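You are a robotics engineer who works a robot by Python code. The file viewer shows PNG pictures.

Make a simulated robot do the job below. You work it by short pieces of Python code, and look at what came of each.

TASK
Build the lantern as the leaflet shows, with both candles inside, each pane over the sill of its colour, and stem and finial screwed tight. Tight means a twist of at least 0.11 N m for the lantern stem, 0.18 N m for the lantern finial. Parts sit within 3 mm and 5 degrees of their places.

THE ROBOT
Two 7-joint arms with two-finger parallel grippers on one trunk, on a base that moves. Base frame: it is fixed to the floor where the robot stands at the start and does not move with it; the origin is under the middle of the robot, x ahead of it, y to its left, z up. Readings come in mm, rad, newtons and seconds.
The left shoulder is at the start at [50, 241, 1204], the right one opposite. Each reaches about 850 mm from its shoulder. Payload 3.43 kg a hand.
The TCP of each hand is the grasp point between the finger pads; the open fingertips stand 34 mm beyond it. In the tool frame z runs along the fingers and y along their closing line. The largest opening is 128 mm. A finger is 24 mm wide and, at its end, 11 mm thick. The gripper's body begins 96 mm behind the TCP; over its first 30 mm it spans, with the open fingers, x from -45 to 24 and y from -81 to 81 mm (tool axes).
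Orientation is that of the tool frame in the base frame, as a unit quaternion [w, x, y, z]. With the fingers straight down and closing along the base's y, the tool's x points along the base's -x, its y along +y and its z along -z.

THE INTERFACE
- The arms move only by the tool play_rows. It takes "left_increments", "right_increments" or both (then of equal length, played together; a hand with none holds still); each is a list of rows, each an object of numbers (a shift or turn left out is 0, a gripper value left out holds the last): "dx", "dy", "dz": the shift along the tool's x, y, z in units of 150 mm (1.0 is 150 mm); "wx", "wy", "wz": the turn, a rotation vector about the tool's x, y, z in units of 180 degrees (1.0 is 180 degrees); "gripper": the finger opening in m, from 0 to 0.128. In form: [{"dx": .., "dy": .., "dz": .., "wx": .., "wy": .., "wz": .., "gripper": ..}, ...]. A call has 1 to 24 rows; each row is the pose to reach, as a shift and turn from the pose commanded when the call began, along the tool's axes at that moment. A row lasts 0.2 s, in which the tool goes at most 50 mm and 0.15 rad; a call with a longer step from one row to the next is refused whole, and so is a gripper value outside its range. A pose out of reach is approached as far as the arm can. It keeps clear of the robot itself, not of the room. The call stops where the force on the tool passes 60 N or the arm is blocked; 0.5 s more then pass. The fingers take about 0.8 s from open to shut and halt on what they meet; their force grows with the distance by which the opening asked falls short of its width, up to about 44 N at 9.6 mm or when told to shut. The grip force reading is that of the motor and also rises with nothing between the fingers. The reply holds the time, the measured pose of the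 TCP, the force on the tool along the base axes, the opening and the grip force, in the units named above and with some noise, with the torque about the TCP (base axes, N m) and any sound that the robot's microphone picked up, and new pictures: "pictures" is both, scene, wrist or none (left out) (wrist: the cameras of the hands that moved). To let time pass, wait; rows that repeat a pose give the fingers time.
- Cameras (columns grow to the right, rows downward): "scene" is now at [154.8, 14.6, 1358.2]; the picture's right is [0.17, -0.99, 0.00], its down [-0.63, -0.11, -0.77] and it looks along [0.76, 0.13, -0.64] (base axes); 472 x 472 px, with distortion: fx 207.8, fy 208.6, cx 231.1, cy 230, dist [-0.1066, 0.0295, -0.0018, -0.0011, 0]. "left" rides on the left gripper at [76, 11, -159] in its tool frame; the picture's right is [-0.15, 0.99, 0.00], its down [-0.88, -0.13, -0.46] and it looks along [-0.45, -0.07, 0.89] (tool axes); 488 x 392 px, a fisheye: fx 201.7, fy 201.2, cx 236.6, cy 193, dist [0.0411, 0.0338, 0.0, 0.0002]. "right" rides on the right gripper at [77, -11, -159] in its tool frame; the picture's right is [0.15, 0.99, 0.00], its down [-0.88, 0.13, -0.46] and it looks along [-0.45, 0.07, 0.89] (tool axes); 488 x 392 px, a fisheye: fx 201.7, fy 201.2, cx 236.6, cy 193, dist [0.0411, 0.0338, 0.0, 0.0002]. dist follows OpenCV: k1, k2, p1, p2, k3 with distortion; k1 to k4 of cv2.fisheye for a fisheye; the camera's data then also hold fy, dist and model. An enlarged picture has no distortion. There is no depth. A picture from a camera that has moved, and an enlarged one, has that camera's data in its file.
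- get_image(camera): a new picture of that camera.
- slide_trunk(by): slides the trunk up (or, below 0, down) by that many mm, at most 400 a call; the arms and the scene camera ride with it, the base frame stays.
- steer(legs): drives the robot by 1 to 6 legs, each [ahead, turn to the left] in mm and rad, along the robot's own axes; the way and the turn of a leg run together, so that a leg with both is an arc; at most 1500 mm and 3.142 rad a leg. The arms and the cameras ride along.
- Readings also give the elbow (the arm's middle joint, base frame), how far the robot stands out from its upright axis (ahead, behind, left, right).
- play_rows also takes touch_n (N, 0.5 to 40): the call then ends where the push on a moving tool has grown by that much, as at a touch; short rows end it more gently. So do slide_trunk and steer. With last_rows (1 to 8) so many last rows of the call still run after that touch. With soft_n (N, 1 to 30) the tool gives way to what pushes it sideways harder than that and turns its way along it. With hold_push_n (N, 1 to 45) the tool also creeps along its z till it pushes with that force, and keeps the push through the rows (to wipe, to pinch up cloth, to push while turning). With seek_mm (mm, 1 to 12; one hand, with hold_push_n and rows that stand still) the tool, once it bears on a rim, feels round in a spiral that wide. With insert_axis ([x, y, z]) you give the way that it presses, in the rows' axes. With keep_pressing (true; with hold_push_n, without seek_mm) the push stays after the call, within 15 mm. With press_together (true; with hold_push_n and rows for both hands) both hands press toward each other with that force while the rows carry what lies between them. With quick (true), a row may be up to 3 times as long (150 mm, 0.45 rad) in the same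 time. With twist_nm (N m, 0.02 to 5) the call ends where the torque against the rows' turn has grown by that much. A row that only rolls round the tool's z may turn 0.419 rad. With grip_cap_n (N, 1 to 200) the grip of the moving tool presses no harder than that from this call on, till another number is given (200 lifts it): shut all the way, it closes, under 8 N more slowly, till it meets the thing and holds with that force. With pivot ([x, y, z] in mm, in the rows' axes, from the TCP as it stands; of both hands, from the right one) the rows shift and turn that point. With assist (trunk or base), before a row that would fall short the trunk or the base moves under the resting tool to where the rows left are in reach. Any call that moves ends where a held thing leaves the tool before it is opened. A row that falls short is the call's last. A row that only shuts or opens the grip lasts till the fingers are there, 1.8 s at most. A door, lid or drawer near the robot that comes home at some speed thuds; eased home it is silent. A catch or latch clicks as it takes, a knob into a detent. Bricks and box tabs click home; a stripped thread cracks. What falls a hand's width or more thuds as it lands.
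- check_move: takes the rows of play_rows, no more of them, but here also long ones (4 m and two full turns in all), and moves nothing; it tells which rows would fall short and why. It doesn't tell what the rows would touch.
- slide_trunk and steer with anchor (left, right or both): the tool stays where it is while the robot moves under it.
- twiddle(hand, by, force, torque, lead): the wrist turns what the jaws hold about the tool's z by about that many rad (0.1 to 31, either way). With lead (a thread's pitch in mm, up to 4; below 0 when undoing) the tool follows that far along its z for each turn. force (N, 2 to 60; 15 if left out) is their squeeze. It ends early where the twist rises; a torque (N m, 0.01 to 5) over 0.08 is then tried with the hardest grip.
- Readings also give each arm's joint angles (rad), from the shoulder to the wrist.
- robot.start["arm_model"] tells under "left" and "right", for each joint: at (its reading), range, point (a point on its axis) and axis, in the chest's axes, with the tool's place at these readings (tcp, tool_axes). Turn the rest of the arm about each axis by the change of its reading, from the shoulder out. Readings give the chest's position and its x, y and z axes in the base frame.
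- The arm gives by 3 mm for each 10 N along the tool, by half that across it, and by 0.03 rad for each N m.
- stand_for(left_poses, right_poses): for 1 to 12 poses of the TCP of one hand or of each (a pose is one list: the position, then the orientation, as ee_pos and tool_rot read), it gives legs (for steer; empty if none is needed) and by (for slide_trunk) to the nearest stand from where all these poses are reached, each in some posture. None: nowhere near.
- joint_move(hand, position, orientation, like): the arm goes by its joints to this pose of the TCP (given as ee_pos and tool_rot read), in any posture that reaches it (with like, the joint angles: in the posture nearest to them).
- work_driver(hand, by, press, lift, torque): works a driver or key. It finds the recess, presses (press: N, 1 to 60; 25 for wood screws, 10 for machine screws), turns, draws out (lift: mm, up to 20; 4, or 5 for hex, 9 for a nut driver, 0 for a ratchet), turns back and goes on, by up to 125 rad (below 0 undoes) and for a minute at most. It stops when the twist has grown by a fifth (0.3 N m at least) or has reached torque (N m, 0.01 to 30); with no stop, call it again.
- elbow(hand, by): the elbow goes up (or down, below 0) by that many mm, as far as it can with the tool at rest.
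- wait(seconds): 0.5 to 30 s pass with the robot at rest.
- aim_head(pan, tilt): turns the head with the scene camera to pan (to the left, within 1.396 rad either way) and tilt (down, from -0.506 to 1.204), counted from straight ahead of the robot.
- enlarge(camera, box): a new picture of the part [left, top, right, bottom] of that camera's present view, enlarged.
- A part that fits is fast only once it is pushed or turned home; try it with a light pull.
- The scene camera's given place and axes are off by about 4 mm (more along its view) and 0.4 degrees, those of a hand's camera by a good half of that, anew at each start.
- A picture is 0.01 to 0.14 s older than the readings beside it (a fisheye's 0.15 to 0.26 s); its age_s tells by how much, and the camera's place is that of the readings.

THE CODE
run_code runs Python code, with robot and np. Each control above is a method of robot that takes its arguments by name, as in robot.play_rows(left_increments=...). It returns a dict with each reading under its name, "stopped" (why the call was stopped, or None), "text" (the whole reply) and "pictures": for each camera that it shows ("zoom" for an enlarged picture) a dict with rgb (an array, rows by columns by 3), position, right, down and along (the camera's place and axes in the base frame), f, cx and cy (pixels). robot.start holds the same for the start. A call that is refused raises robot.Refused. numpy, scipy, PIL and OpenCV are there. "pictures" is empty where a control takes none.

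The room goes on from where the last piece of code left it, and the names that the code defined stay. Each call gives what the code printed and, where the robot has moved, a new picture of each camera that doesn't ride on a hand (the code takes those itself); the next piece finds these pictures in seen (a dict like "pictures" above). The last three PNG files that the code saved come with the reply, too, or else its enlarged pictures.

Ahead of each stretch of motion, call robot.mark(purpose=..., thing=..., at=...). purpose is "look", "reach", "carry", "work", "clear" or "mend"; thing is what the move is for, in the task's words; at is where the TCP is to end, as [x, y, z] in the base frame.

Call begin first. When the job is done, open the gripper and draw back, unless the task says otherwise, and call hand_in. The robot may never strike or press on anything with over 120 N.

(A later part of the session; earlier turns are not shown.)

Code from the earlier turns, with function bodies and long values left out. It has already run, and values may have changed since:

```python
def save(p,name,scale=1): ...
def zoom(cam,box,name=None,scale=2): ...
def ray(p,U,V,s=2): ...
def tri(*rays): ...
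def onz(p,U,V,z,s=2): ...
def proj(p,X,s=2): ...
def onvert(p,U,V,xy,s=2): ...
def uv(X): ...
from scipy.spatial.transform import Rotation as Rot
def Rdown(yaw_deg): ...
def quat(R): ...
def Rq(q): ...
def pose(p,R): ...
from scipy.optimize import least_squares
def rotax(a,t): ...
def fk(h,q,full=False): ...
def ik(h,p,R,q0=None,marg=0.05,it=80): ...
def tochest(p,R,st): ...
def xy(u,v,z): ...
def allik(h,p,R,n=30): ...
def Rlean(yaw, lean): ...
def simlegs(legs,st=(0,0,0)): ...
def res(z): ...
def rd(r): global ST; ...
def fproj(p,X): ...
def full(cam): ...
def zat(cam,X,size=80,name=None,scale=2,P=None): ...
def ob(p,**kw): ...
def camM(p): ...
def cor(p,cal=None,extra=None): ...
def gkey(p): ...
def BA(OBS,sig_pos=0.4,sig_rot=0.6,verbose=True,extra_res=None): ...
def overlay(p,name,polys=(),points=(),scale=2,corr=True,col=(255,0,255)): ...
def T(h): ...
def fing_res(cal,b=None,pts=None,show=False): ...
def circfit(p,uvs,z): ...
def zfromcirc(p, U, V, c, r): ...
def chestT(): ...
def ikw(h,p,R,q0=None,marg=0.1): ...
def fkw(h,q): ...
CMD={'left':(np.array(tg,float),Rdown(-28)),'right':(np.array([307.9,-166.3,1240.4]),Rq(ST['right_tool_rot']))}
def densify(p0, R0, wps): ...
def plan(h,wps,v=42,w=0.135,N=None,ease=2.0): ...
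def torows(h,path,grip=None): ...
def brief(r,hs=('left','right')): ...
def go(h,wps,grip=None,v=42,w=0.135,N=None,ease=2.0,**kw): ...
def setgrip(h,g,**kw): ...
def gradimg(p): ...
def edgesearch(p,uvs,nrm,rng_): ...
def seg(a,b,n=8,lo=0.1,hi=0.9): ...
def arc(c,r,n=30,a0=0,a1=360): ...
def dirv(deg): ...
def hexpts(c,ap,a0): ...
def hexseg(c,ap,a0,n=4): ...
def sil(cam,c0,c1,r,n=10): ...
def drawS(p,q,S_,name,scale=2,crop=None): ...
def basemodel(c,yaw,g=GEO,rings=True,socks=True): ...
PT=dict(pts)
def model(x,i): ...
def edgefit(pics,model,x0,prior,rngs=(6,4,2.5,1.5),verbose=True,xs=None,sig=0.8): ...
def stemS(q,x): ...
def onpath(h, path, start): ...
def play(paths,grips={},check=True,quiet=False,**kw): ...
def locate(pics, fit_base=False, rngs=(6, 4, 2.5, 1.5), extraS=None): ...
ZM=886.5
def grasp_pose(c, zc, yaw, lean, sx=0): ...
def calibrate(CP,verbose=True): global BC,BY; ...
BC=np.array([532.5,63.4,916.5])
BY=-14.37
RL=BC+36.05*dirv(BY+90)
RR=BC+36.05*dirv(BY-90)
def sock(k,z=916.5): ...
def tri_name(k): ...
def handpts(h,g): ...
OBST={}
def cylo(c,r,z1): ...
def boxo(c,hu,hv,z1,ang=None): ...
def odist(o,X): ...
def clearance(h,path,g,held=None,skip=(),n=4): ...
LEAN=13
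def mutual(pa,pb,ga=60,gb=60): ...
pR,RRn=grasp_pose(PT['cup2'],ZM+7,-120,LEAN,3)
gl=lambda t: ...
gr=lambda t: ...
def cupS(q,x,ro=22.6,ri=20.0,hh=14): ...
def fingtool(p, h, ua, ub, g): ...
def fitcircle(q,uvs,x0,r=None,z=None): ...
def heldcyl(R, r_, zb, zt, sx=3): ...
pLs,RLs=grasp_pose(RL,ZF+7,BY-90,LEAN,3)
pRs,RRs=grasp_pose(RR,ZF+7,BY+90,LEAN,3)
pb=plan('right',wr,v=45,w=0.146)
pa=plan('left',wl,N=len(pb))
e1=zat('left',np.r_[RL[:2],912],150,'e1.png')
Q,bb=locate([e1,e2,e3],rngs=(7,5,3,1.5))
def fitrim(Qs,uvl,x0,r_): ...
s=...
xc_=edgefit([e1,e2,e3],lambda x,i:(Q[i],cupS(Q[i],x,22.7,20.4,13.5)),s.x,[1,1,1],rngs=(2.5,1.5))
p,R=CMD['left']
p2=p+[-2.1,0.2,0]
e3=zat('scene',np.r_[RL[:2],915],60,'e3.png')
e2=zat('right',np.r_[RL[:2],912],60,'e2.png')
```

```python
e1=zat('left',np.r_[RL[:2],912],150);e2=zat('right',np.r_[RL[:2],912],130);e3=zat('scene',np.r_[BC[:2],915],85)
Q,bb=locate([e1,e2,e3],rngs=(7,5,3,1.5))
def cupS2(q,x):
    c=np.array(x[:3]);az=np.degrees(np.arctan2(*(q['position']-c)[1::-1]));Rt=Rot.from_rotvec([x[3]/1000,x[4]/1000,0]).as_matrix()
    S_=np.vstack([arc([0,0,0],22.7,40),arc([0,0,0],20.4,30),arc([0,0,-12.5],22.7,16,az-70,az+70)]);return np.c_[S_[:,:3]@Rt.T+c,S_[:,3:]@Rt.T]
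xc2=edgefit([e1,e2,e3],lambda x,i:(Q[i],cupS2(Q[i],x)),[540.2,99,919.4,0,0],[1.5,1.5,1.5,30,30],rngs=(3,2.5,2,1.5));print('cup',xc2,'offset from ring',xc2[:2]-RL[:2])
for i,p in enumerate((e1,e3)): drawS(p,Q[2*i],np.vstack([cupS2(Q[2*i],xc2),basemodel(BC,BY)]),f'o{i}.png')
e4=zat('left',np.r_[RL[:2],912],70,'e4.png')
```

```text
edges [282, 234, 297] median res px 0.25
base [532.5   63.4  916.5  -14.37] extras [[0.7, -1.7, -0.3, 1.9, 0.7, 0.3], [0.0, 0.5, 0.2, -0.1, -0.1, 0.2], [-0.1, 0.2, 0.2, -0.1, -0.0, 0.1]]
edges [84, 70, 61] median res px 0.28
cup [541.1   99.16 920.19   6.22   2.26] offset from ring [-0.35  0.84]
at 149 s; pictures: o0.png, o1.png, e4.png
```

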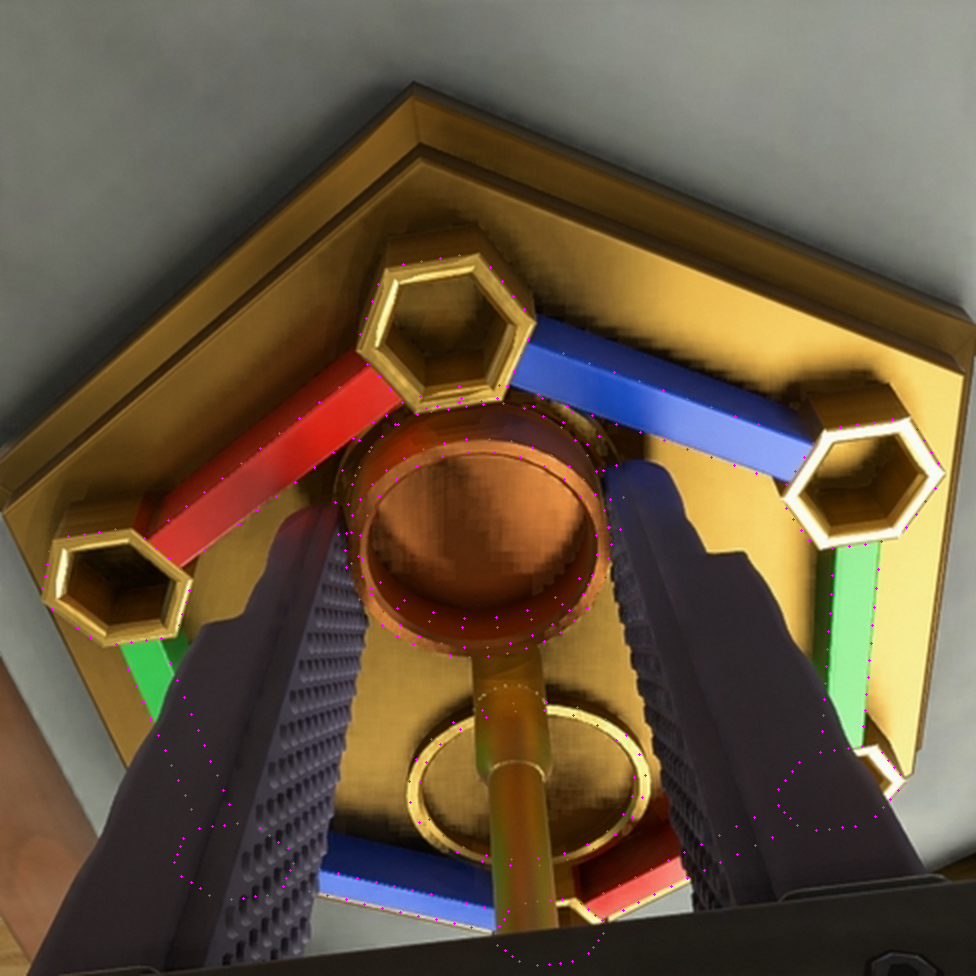

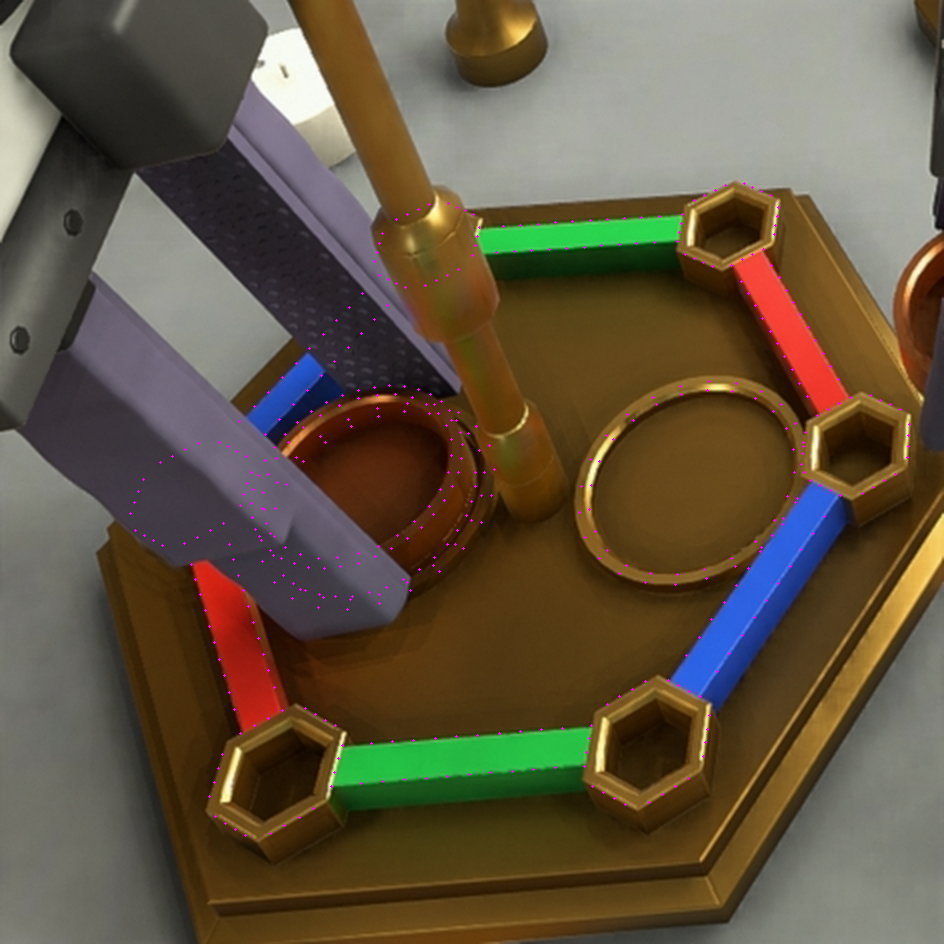

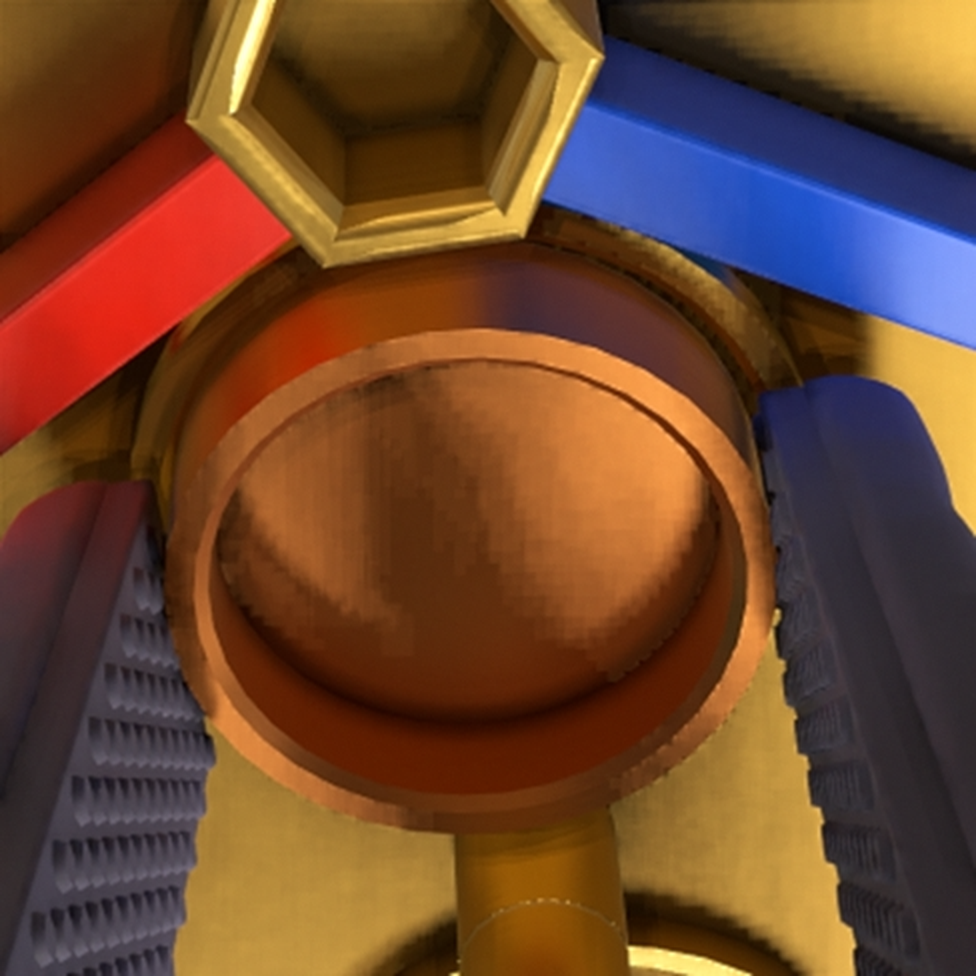

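```python
p,R=CMD['left'];p2=p+[0.6,-0.9,0]
r=go('left',[(p2+[0,0,-0.3],R,0.3),(p2+[0,0,-4.5],R)],v=1.5,ease=0.7,touch_n=4)
print('sank',p[2]-CMD['left'][0][2])
e1=zat('left',np.r_[RL[:2],912],150);e2=zat('right',np.r_[RL[:2],912],130);e3=zat('scene',np.r_[BC[:2],915],85)
Q,bb=locate([e1,e2,e3],rngs=(7,5,3,1.5))
xc2=edgefit([e1,e2,e3],lambda x,i:(Q[i],cupS2(Q[i],x)),[541.4,98.4,918.8,0,0],[1.5,1.5,1.5,30,30],rngs=(3,2.5,2,1.5));print('cup',xc2,'offset from ring',xc2[:2]-RL[:2])
e4=zat('right',np.r_[RL[:2],912],60,'e4.png')
```

```text
left pos [541.2 102.3 946.8] err [0.12 0.04 0.  ] rot err mrad [-2.7  4.  -5.2] F [-0.8, -0.6, -0.1] M [0.03, 0.0, -0.02] w 44.1 gf 17.0 q [ 1.65  1.33 -1.77  2.15  1.64 -1.26 -0.52]
t 149.6 chest [79.6, 34.6, 1208.7] | left joints allow a turn about the tool's z of: [2.443, -3.491] ; stopped in row 2 (left hand): the force on the tool changed by as much as was asked; the commanded pose now lies on the row's line, as far along as the tool got
sank 0.5017055834430266
edges [285, 235, 307] median res px 0.25
base [532.5   63.4  916.5  -14.37] extras [[0.5, -1.3, 0.8, 1.7, 0.6, -0.7], [-0.0, 0.5, 0.1, -0.1, -0.1, 0.2], [-0.1, 0.2, 0.1, -0.1, 0.1, 0.3]]
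edges [84, 68, 61] median res px 0.26
cup [541.58  98.36 920.17   5.84   2.23] offset from ring [0.13 0.03]
at 150 s; pictures: scene, e4.png
```

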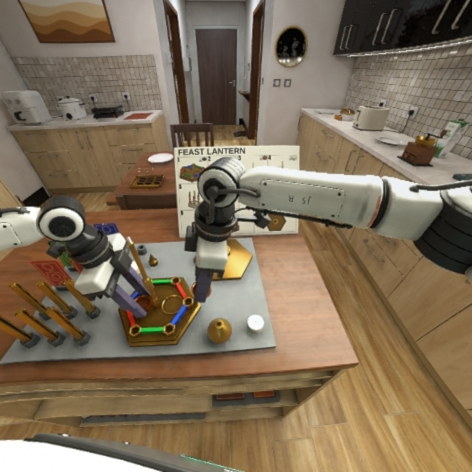

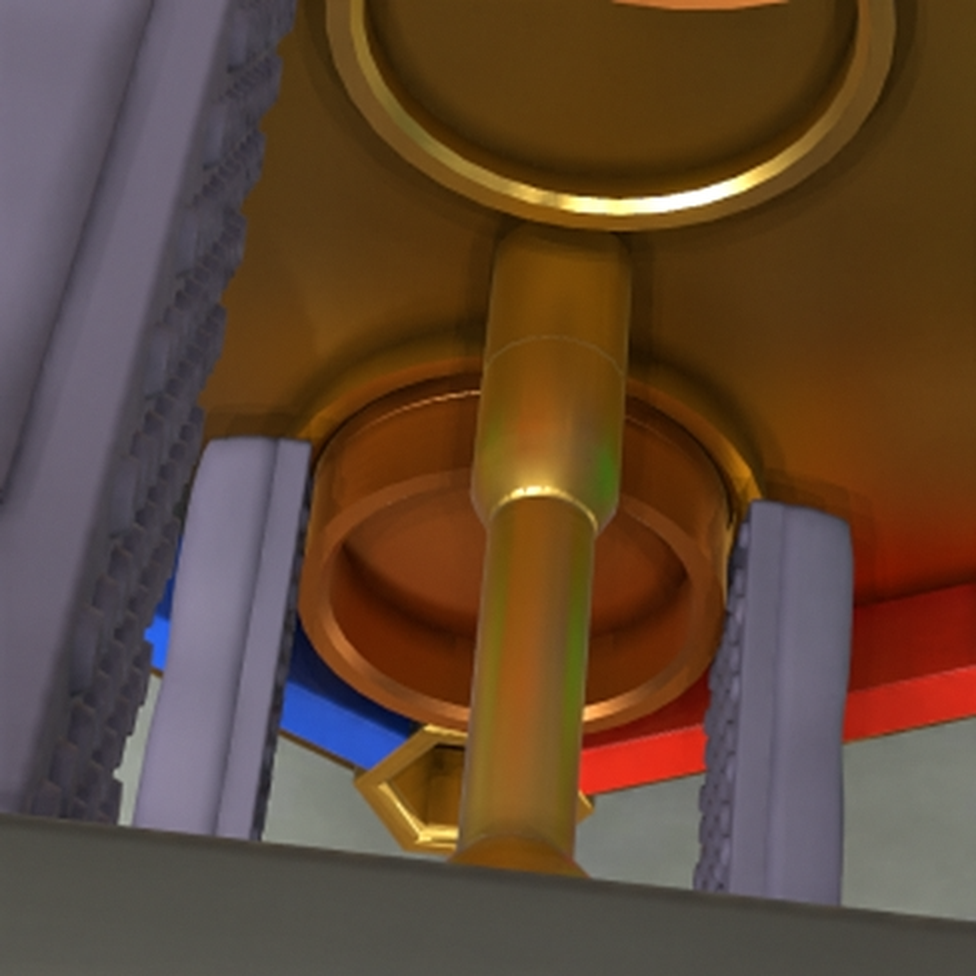

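```python
robot.mark(purpose='clear',thing='candle cup',at=[541,102,980])
r=setgrip('left',48.5)
e1=zat('left',np.r_[RL[:2],912],150);e2=zat('right',np.r_[RL[:2],912],130);e3=zat('scene',np.r_[BC[:2],915],85)
Q,bb=locate([e1,e2,e3],rngs=(7,5,3,1.5))
xc2=edgefit([e1,e2,e3],lambda x,i:(Q[i],cupS2(Q[i],x)),[541.4,98.4,919.3,0,0],[1.5,1.5,1.5,30,30],rngs=(3,2.5,2,1.5));print('cup',xc2,'offset from ring',xc2[:2]-RL[:2])
e4=zat('right',np.r_[RL[:2],912],60,'e4.png')
```

```text
left pos [541.2 102.4 946.8] err [0.12 0.14 0.  ] rot err mrad [-2.7  4.  -5.2] F [0.1, 0.3, 0.2] M [0.01, -0.01, 0.01] w 48.8 gf 0.0 q [ 1.65  1.33 -1.77  2.15  1.64 -1.26 -0.52]
t 150.9 chest [79.7, 34.6, 1208.7] | left joints allow a turn about the tool's z of: [2.443, -3.491]
edges [290, 234, 299] median res px 0.26
base [532.5   63.4  916.5  -14.37] extras [[0.4, -1.3, 0.8, 1.5, 0.3, -0.3], [0.0, 0.5, 0.0, -0.3, -0.1, 0.1], [-0.1, 0.2, 0.1, -0.1, -0.0, 0.1]]
edges [83, 71, 66] median res px 0.26
cup [541.55  98.42 918.71   4.73   3.14] offset from ring [0.1 0.1]
at 151 s; pictures: scene, e4.png
```

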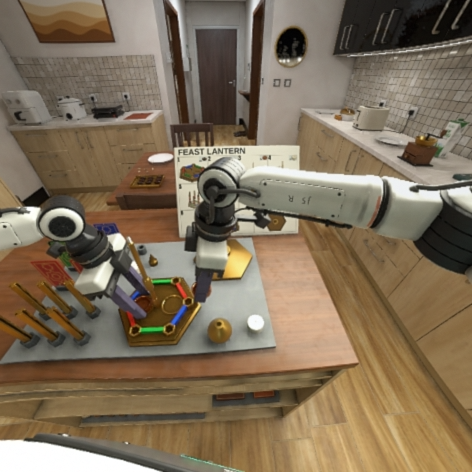

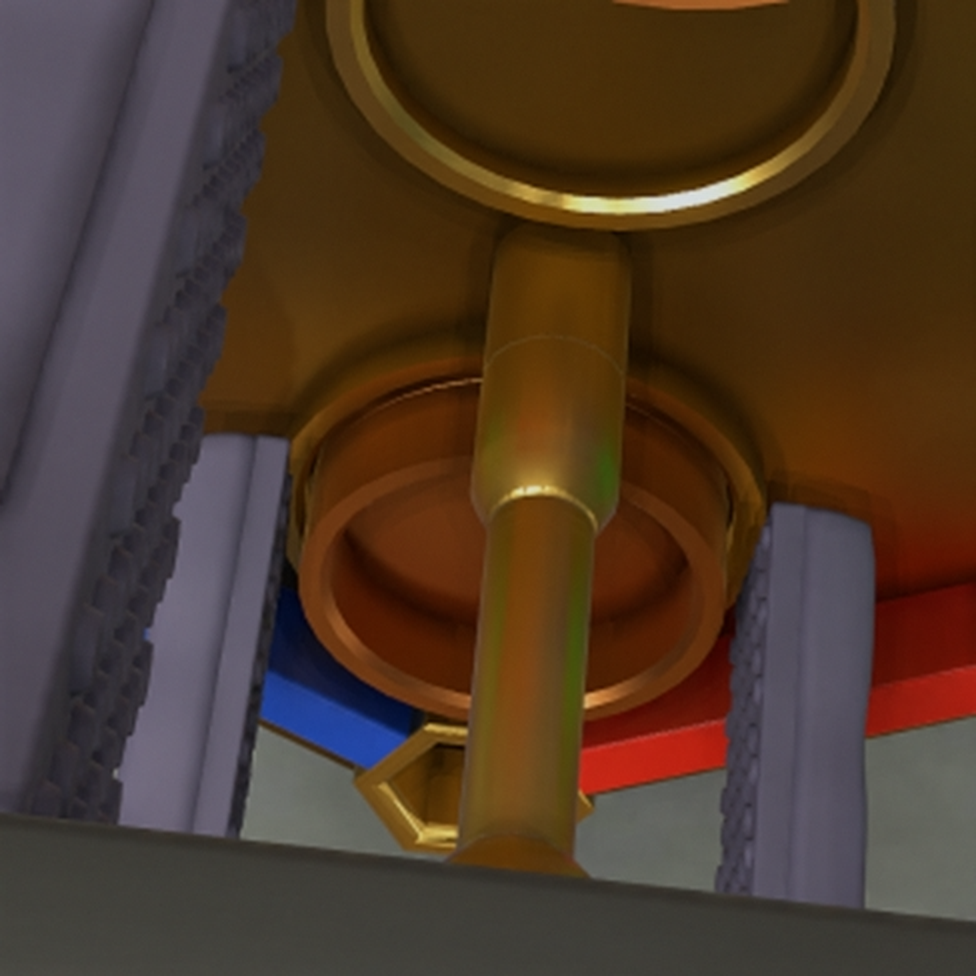

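```python
OBST['cupL']=cylo(RL,22.7,918.7)
pC1,RC1=grasp_pose(PT['w1'],ZM+17,BY-90,LEAN,3);pC1=pC1+[-0.4,1.0,0]
p0,R0_=CMD['left']
wl=[(p0+[0,0,32]+4*dirv(BY+90),R0_,15),(pC1+[0,0,42]-10*dirv(BY+90),RC1,30),(pC1,RC1)]
wr=[(pRs+[-0.6,0,36],RRs,25),(pRs+[-0.6,0,9.5],RRs)]
pa=plan('left',wl,v=32);pb=plan('right',wr,N=len(pa))
gl=lambda t:48.5 if t<0.9 else 51
clearance('left',pa,gl,n=6);clearance('right',pb,45,heldcyl(RRn,23,-7,7));mutual(pa,pb,50,45)
robot.mark(purpose='carry',thing='candle cup',at=[float(a) for a in pRs.round()])
r=play({'left':pa,'right':pb},{'left':gl})
f1=zat('left',PT['w1'],120,'f1.png');f2=zat('right',np.r_[RR[:2],912],150,'f2.png');f3=zat('scene',np.r_[BC[:2],915],85,'f3.png')
```

```text
left 9 rows; nearest [('cupL', (0.5, 0.32)), ('sill2', (4.3, 0.32)), ('sill1', (5.6, 0.32)), ('w1', (5.9, 3.0)), ('stem', (13.0, 0.32)), ('fin', (15.4, 2.53))]
right 9 rows; nearest [('sF', (3.0, 1.91)), ('stemgrip', (4.2, 1.91)), ('sill4', (5.7, 2.0)), ('sill5', (6.2, 2.0))]
mutual [113, 102, 98, 93, 89, 88, 93, 97, 98]
left pos [684.7 127.  937.6] err [ 0.61 -0.55  0.3 ] rot err mrad [-5.9  1.6 -4.8] F [0.3, 0.5, 0.5] M [0.0, -0.04, -0.02] w 50.7 gf 0.1 q [ 1.59  1.16 -1.73  1.56  1.77 -1.3  -0.97]
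right pos [521.9  23.1 955.5] err [ 0.12 -0.8   0.7 ] rot err mrad [-1.5 -2.9  2.1] F [-0.3, -0.5, 0.1] M [0.01, -0.05, 0.0] w 43.7 gf 16.6 q [ 1.58 -0.26 -1.67  1.18 -1.44  1.28  2.73]
t 153.1 chest [80.3, 35.4, 1207.2] | left joints allow a turn about the tool's z of: [1.92, -4.014] ; right joints allow a turn about the tool's z of: [0.175, -5.585]
at 153 s; pictures: scene, f1.png, f2.png, f3.png
```

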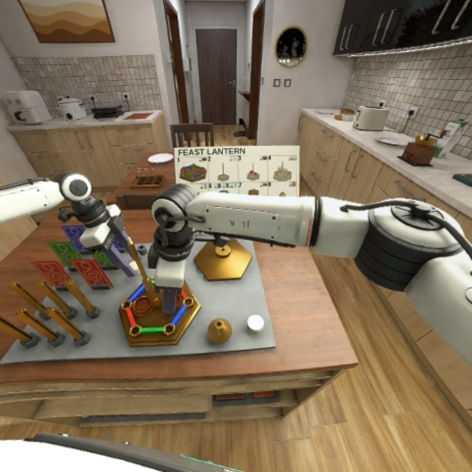

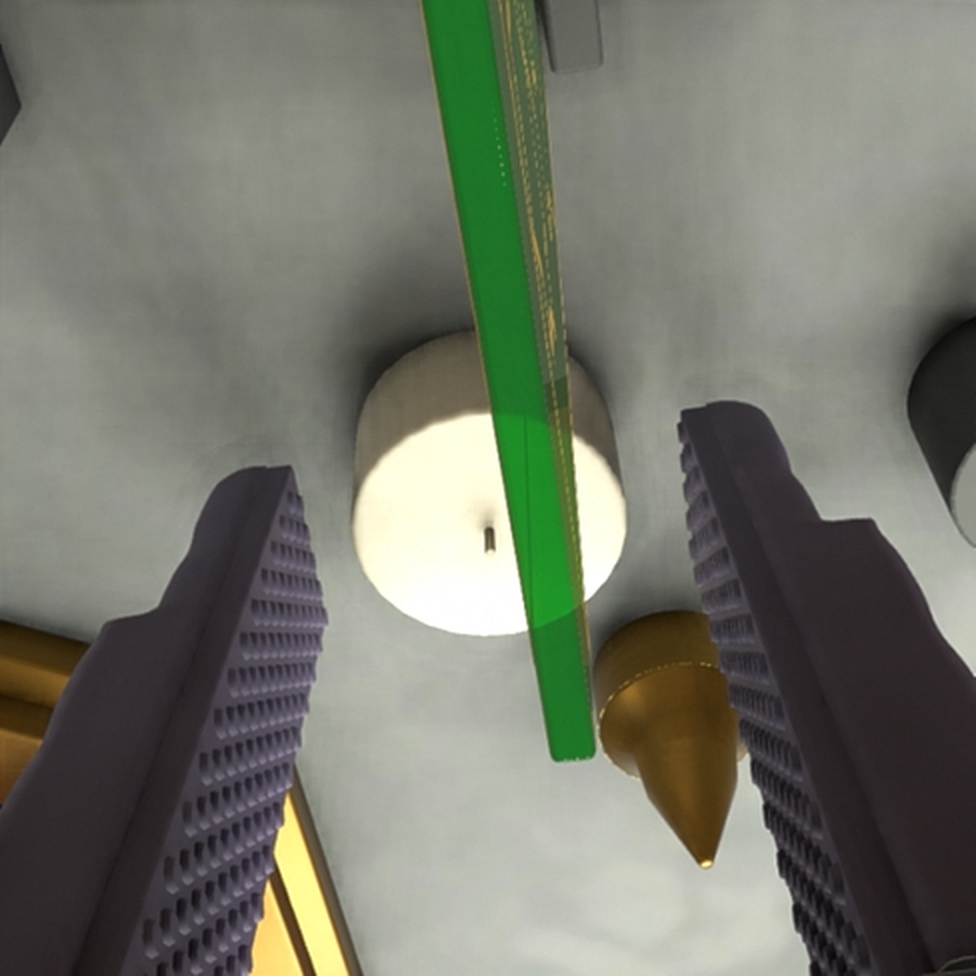

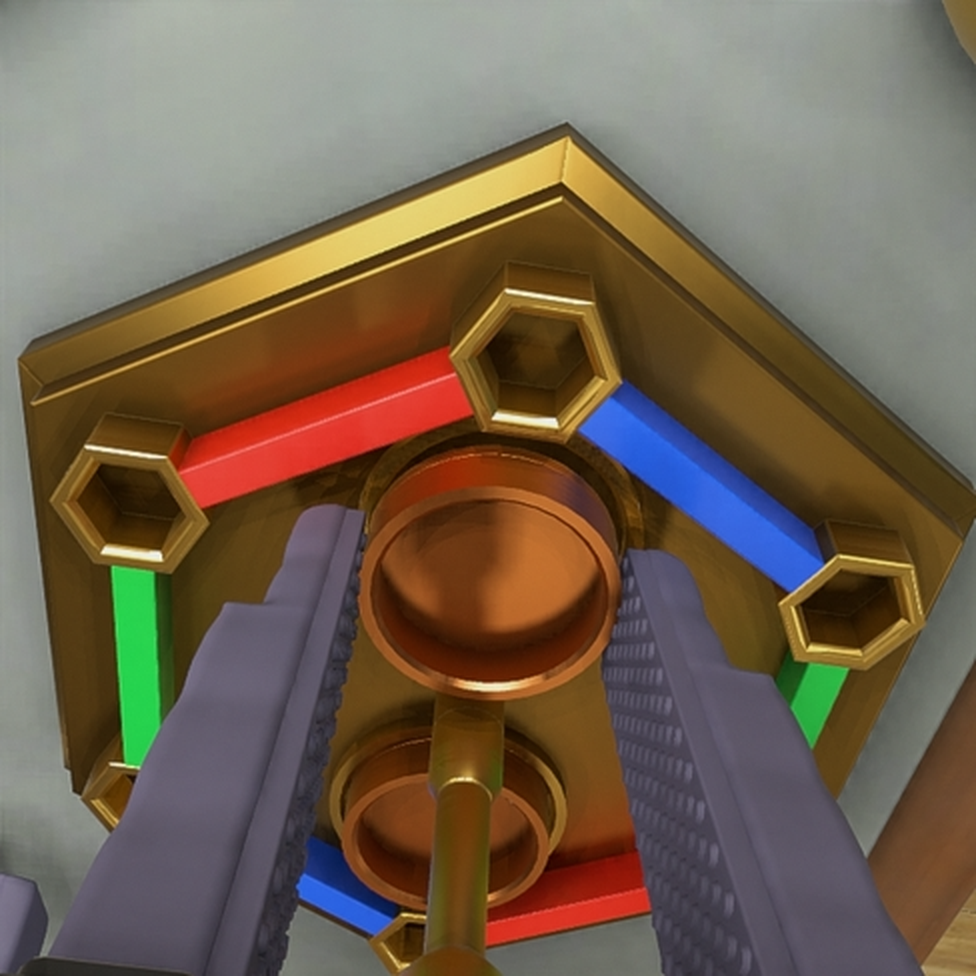

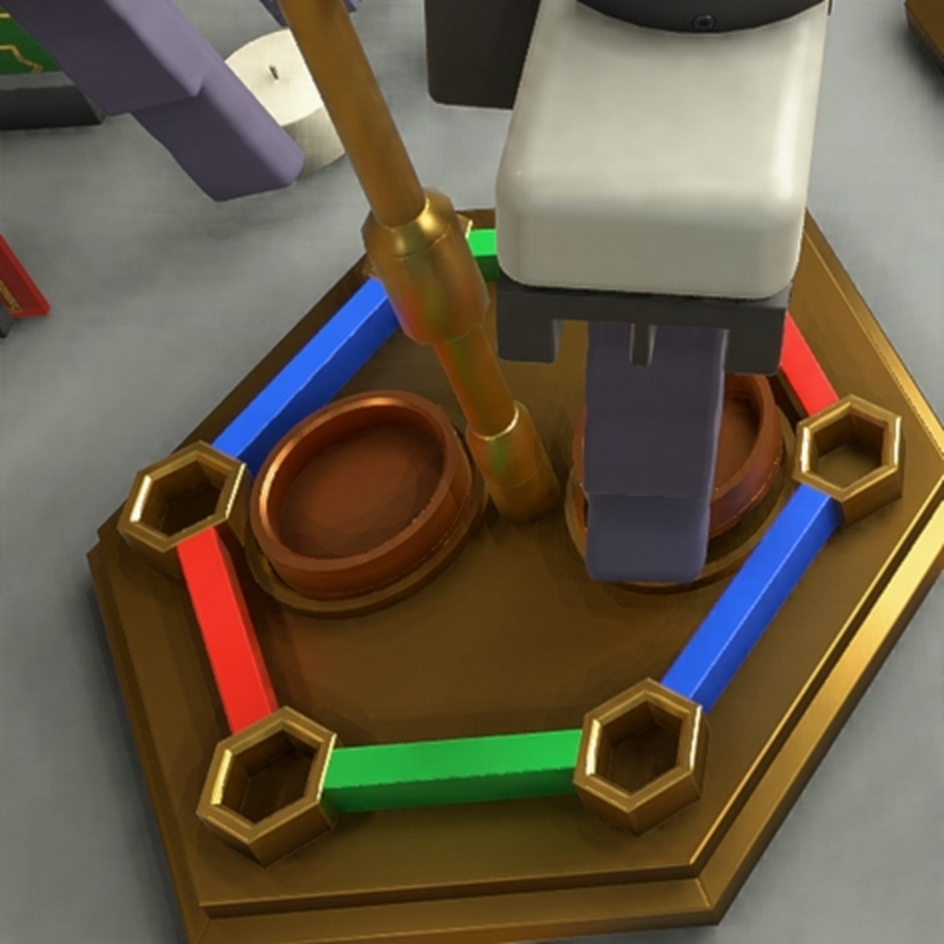

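```python
Q,bb=locate([f2,f3],rngs=(7,5,3,1.5))
s=fitrim(Q,[[(495,487),(359,590),(621,595),(488,702)],[(771,430),(742,495)]],[523,28,927],22.7);print(s.x,s.fun)
xc2=edgefit([f2,f3],lambda x,i:(Q[i],cupS2(Q[i],x)),[*s.x[:2],928,0,0],[1.5,1.5,1.0,15,15],rngs=(2.5,2,1.5),xs=[*s.x,0,0]);print('cup',xc2,edgefit.sd,'offset from ring',xc2[:2]-RR[:2])
for i,p in enumerate((f2,f3)): drawS(p,Q[i],np.vstack([cupS2(Q[i],xc2),basemodel(BC,BY)]),f'o{i}.png')
pl,Rl=T('left');X=onz(cor(f1),490,526,908.5);print('candle in tool',Rl.T@(X-pl),fingtool(f1,'left',(291,466),(682,410),50.7))
```

```text
edges [291, 299] median res px 0.25
base [532.5   63.4  916.5  -14.37] extras [[0.9, -0.5, 1.5, 0.9, 0.4, -0.5], [-0.0, 0.1, 0.2, -0.1, 0.1, 0.1]]
[523.84  27.96 925.8 ] [-0.44  0.58 -0.83  0.95  0.25  1.82]
edges [86, 50] median res px 0.23
cup [524.53  26.98 927.39  -8.83   4.22] [0.05 0.09 0.15 4.27 5.3 ] offset from ring [ 0.97 -1.5 ]
candle in tool [-0.64 -0.03 30.06] (array([-1.71,  0.88,  0.  ]), np.float64(1.8966182225967714))
at 153 s; pictures: o0.png, o1.png
```

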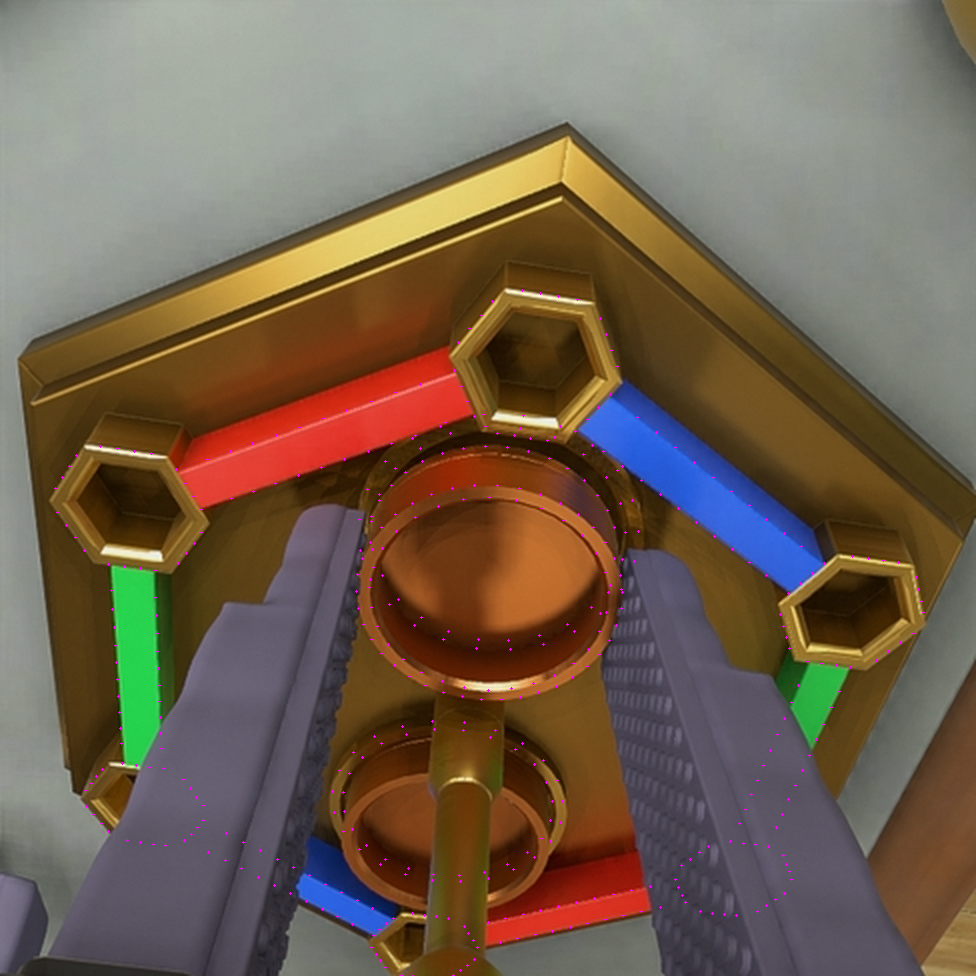

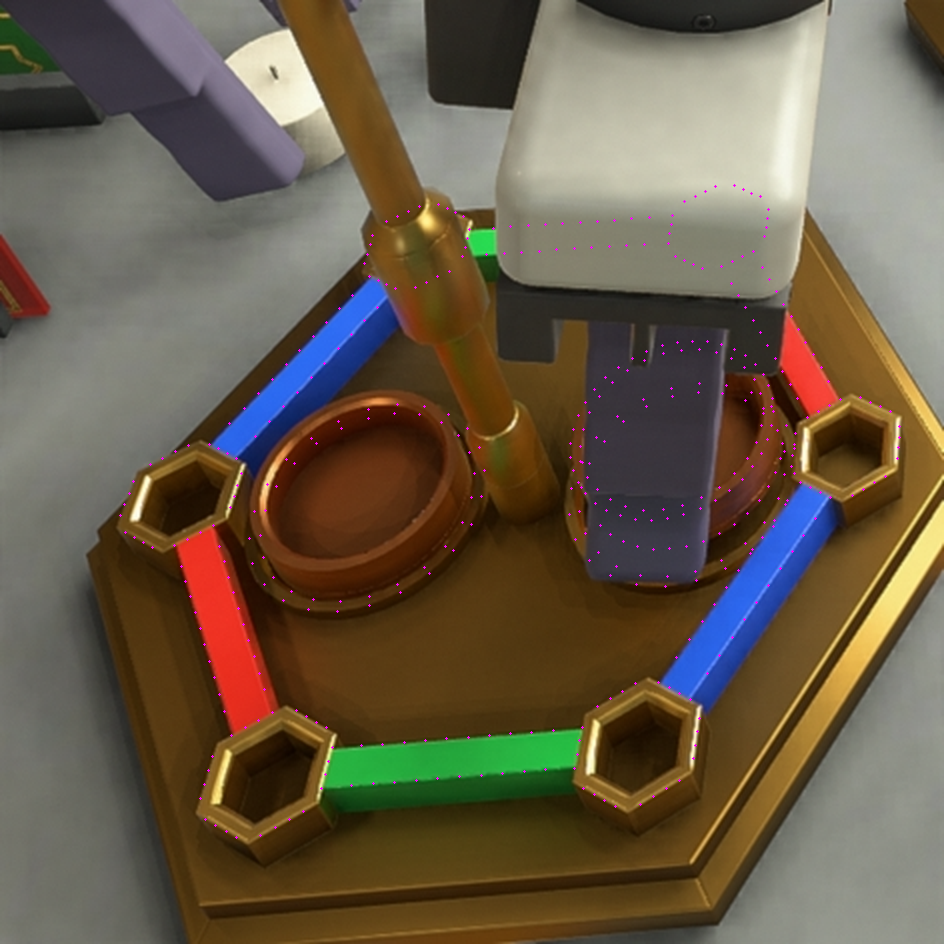

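```python
p,R=CMD['right'];p2=p+[-0.9,1.2,0]
r=go('right',[(p2+[0,0,-3],R,1.5),(p2+[0,0,-12],R)],v=3,ease=0.7,touch_n=3)
print('sank',p[2]-CMD['right'][0][2])
f2=zat('right',np.r_[RR[:2],912],150,'f2.png');f3=zat('scene',np.r_[BC[:2],915],85,'f3.png')
Q,bb=locate([f2,f3],rngs=(7,5,3,1.5))
xc3=edgefit([f2,f3],lambda x,i:(Q[i],cupS2(Q[i],x)),[*RR[:2],xc2[2]-(p[2]-CMD['right'][0][2])+0.5,0,0],[1.5,1.5,1.0,15,15],rngs=(3,2,1.5));print('cup',xc3,'offset from ring',xc3[:2]-RR[:2])
drawS(f2,Q[0],cupS2(Q[0],xc3),'f2.png')
```

```text
right pos [520.6  24.8 946.9] err [-0.28 -0.3   0.  ] rot err mrad [-1.5 -2.9  2.1] F [-0.2, 0.5, 1.4] M [0.01, 0.03, 0.01] w 43.7 gf 17.3 q [ 1.57 -0.26 -1.68  1.17 -1.44  1.26  2.73]
t 154.8 chest [80.2, 35.3, 1207.2] | right joints allow a turn about the tool's z of: [0.175, -5.585] ; stopped in row 6 (right hand): the force on the tool changed by as much as was asked; the commanded pose now lies on the row's line, as far along as the tool got
sank 7.903435365729592
edges [288, 298] median res px 0.24
base [532.5   63.4  916.5  -14.37] extras [[0.4, 1.1, 1.1, -0.0, -0.1, -0.1], [-0.2, 0.2, 0.2, -0.1, 0.1, 0.1]]
edges [86, 52] median res px 0.25
cup [523.95  28.68 918.79  -9.08   4.  ] offset from ring [0.4 0.2]
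at 155 s; pictures: scene, f3.png, f2.png
```

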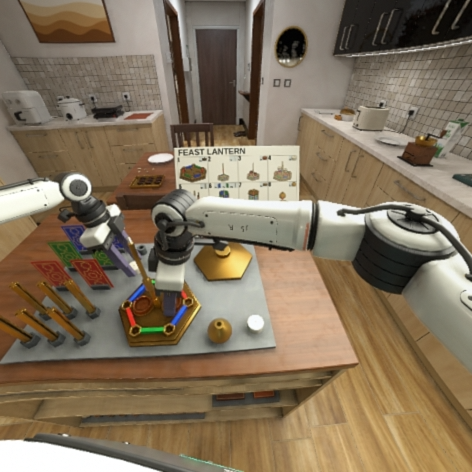

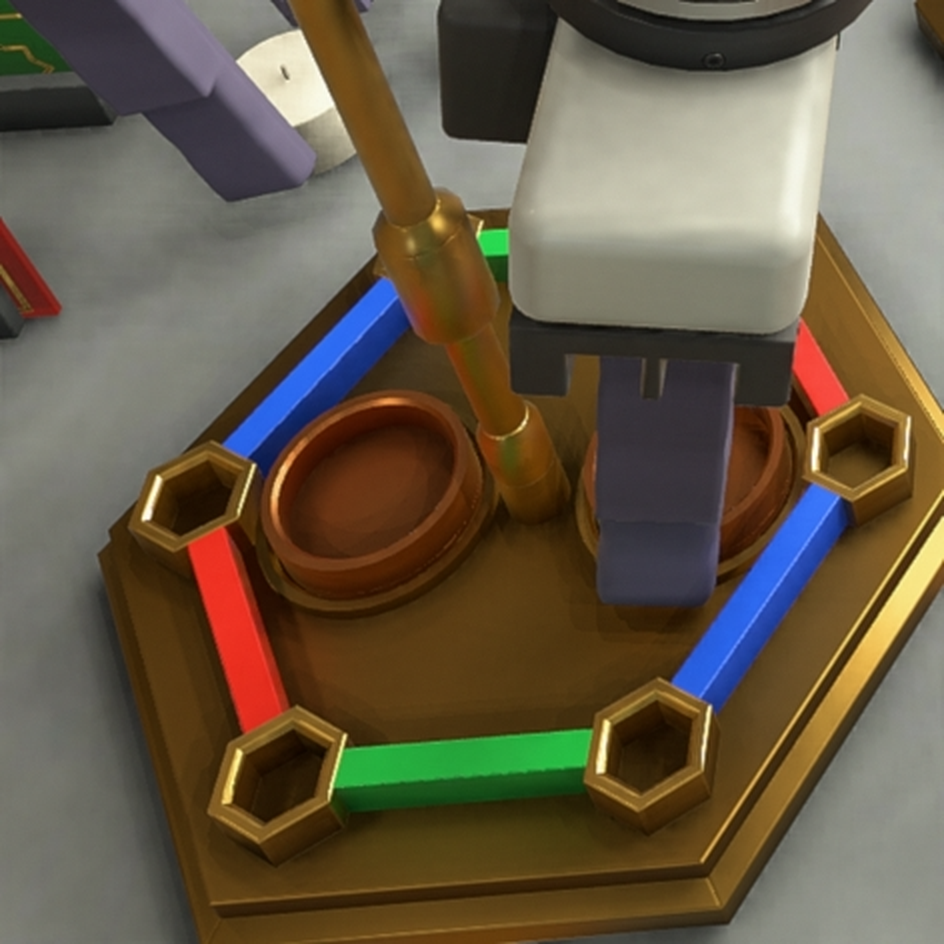

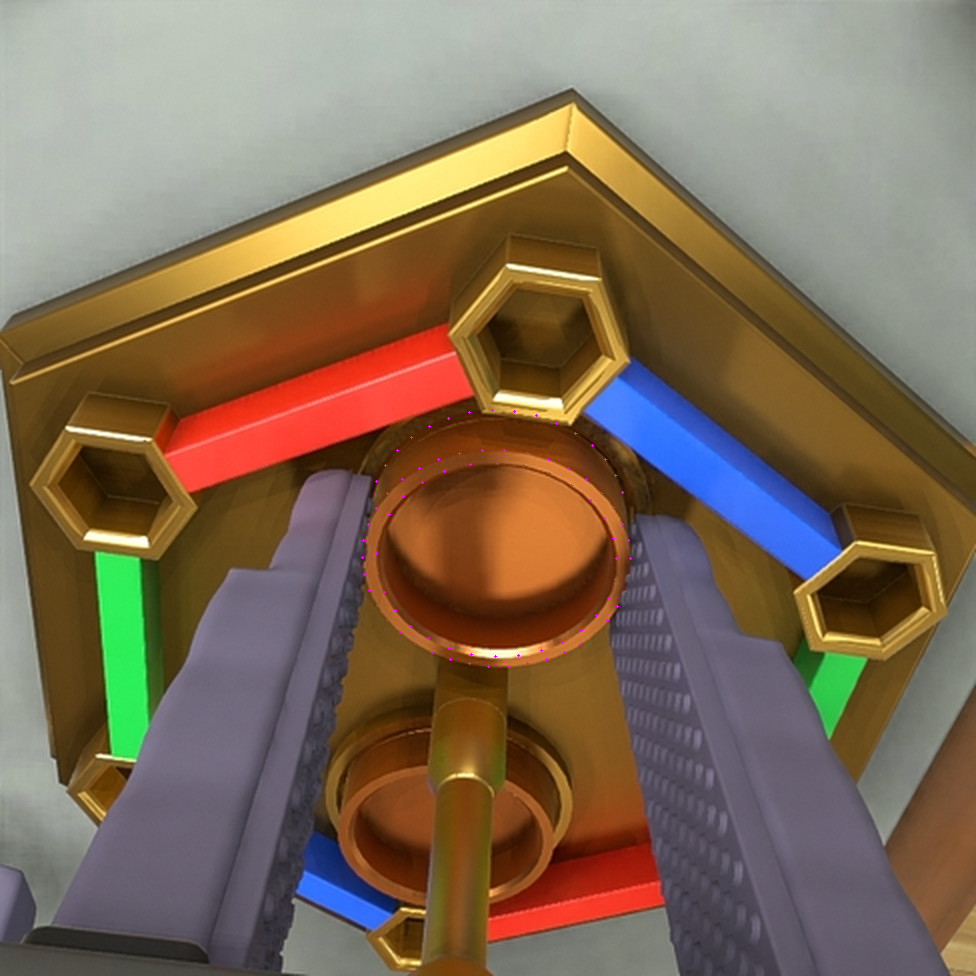

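```python
r=play({h:[(CMD[h][0],CMD[h][1],0)] for h in('left','right')},{'left':0,'right':48.5},check=False)
OBST['cupR']=cylo(RR,22.7,918.7);del OBST['w1']
ZCF=906.7
pC1s,RC1s=grasp_pose(RL,ZCF+17,BY-90,LEAN,2);pC1s=pC1s+[-1.5,1.0,0]
pC2,RC2=grasp_pose(PT['w2'],ZM+16.5,118,LEAN,3)
wl=[(pC1+[0,0,55],RC1,25),(pC1s+[0,0,38]+6*dirv(BY+90),RC1s,20),(pC1s+[0,0,18],RC1s)]
p0,R0_=CMD['right']
wr=[(p0+[0,0,45]-5*dirv(BY+90),R0_,20),(pC2+[0,0,52],Rlean(112,LEAN),35),(pC2,RC2)]
pb=plan('right',wr,v=36);pa=plan('left',wl,N=len(pb))
gr=lambda t:48.5 if t<0.9 else 52
clearance('left',pa,37,heldcyl(RC1,18.5,-16,6),n=5);clearance('right',pb,gr,n=5);mutual(pa,pb,37,50)
print(robot.check_move(left_increments=torows('left',pa[:24]),right_increments=torows('right',pb[:24]))['text'])
```

```text
left pos [684.5 126.8 937.8] err [ 0.41 -0.75  0.5 ] rot err mrad [-2.9  1.4 -3.3] F [0.1, -0.4, 0.5] M [0.04, -0.02, 0.0] w 35.5 gf 17.1 q [ 1.59  1.16 -1.73  1.56  1.77 -1.3  -0.97]
right pos [520.6  24.8 947. ] err [-0.28 -0.3   0.1 ] rot err mrad [-1.5 -2.9  2.1] F [0.1, -0.3, 0.8] M [-0.01, 0.02, 0.02] w 49.1 gf 0.1 q [ 1.57 -0.26 -1.68  1.17 -1.44  1.26  2.73]
t 156.3 chest [80.3, 35.3, 1207.2] | left joints allow a turn about the tool's z of: [1.92, -4.014] ; right joints allow a turn about the tool's z of: [0.175, -5.585]
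left 11 rows; nearest [('cupL', (6.8, 3.0)), ('stemgrip', (10.9, 3.0)), ('sC', (11.4, 3.0)), ('sill2', (13.3, 3.0)), ('sill1', (14.5, 3.0))]
right 11 rows; nearest [('cupR', (0.0, 0.26)), ('sill4', (4.1, 0.26)), ('sill5', (5.9, 0.26)), ('w2', (7.0, 3.0)), ('stem', (13.2, 0.26))]
mutual [98, 105, 120, 138, 155, 174, 192, 202, 205, 201, 200]
every row is in reach
at 156 s; pictures: scene
```

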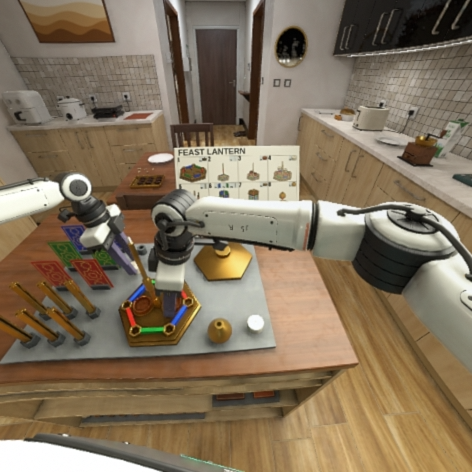

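```python
robot.mark(purpose='carry',thing='candle',at=[float(a) for a in pC1s.round()])
r=play({'left':pa,'right':pb},{'right':gr})
g1=zat('left',np.r_[RL[:2],920],150,'g1.png');g2=zat('right',PT['w2'],120,'g2.png');g3=zat('scene',np.r_[BC[:2],915],85,'g3.png')
```

```text
left pos [539.9 104.4 976.2] err [-1.46 -0.44  0.92] rot err mrad [-5.9  1.6 -4.8] F [1.3, 0.6, 0.5] M [0.01, -0.02, -0.01] w 35.5 gf 17.4 q [ 1.65  1.35 -1.67  2.16  1.69 -1.34 -0.52]
right pos [ 420.1 -148.2  935.7] err [ 1.41 -0.15 -1.1 ] rot err mrad [-0.2 -0.3  6.1] F [-0.3, 0.0, 0.1] M [-0.03, 0.04, 0.0] w 52.0 gf 0.1 q [ 1.52  0.3  -1.65  1.66 -1.41  1.4   1.91]
t 159.2 chest [80.1, 34.4, 1212.5] | left joints allow a turn about the tool's z of: [2.443, -3.491] ; right joints allow a turn about the tool's z of: [1.047, -4.887]
at 159 s; pictures: scene, g1.png, g2.png, g3.png
```

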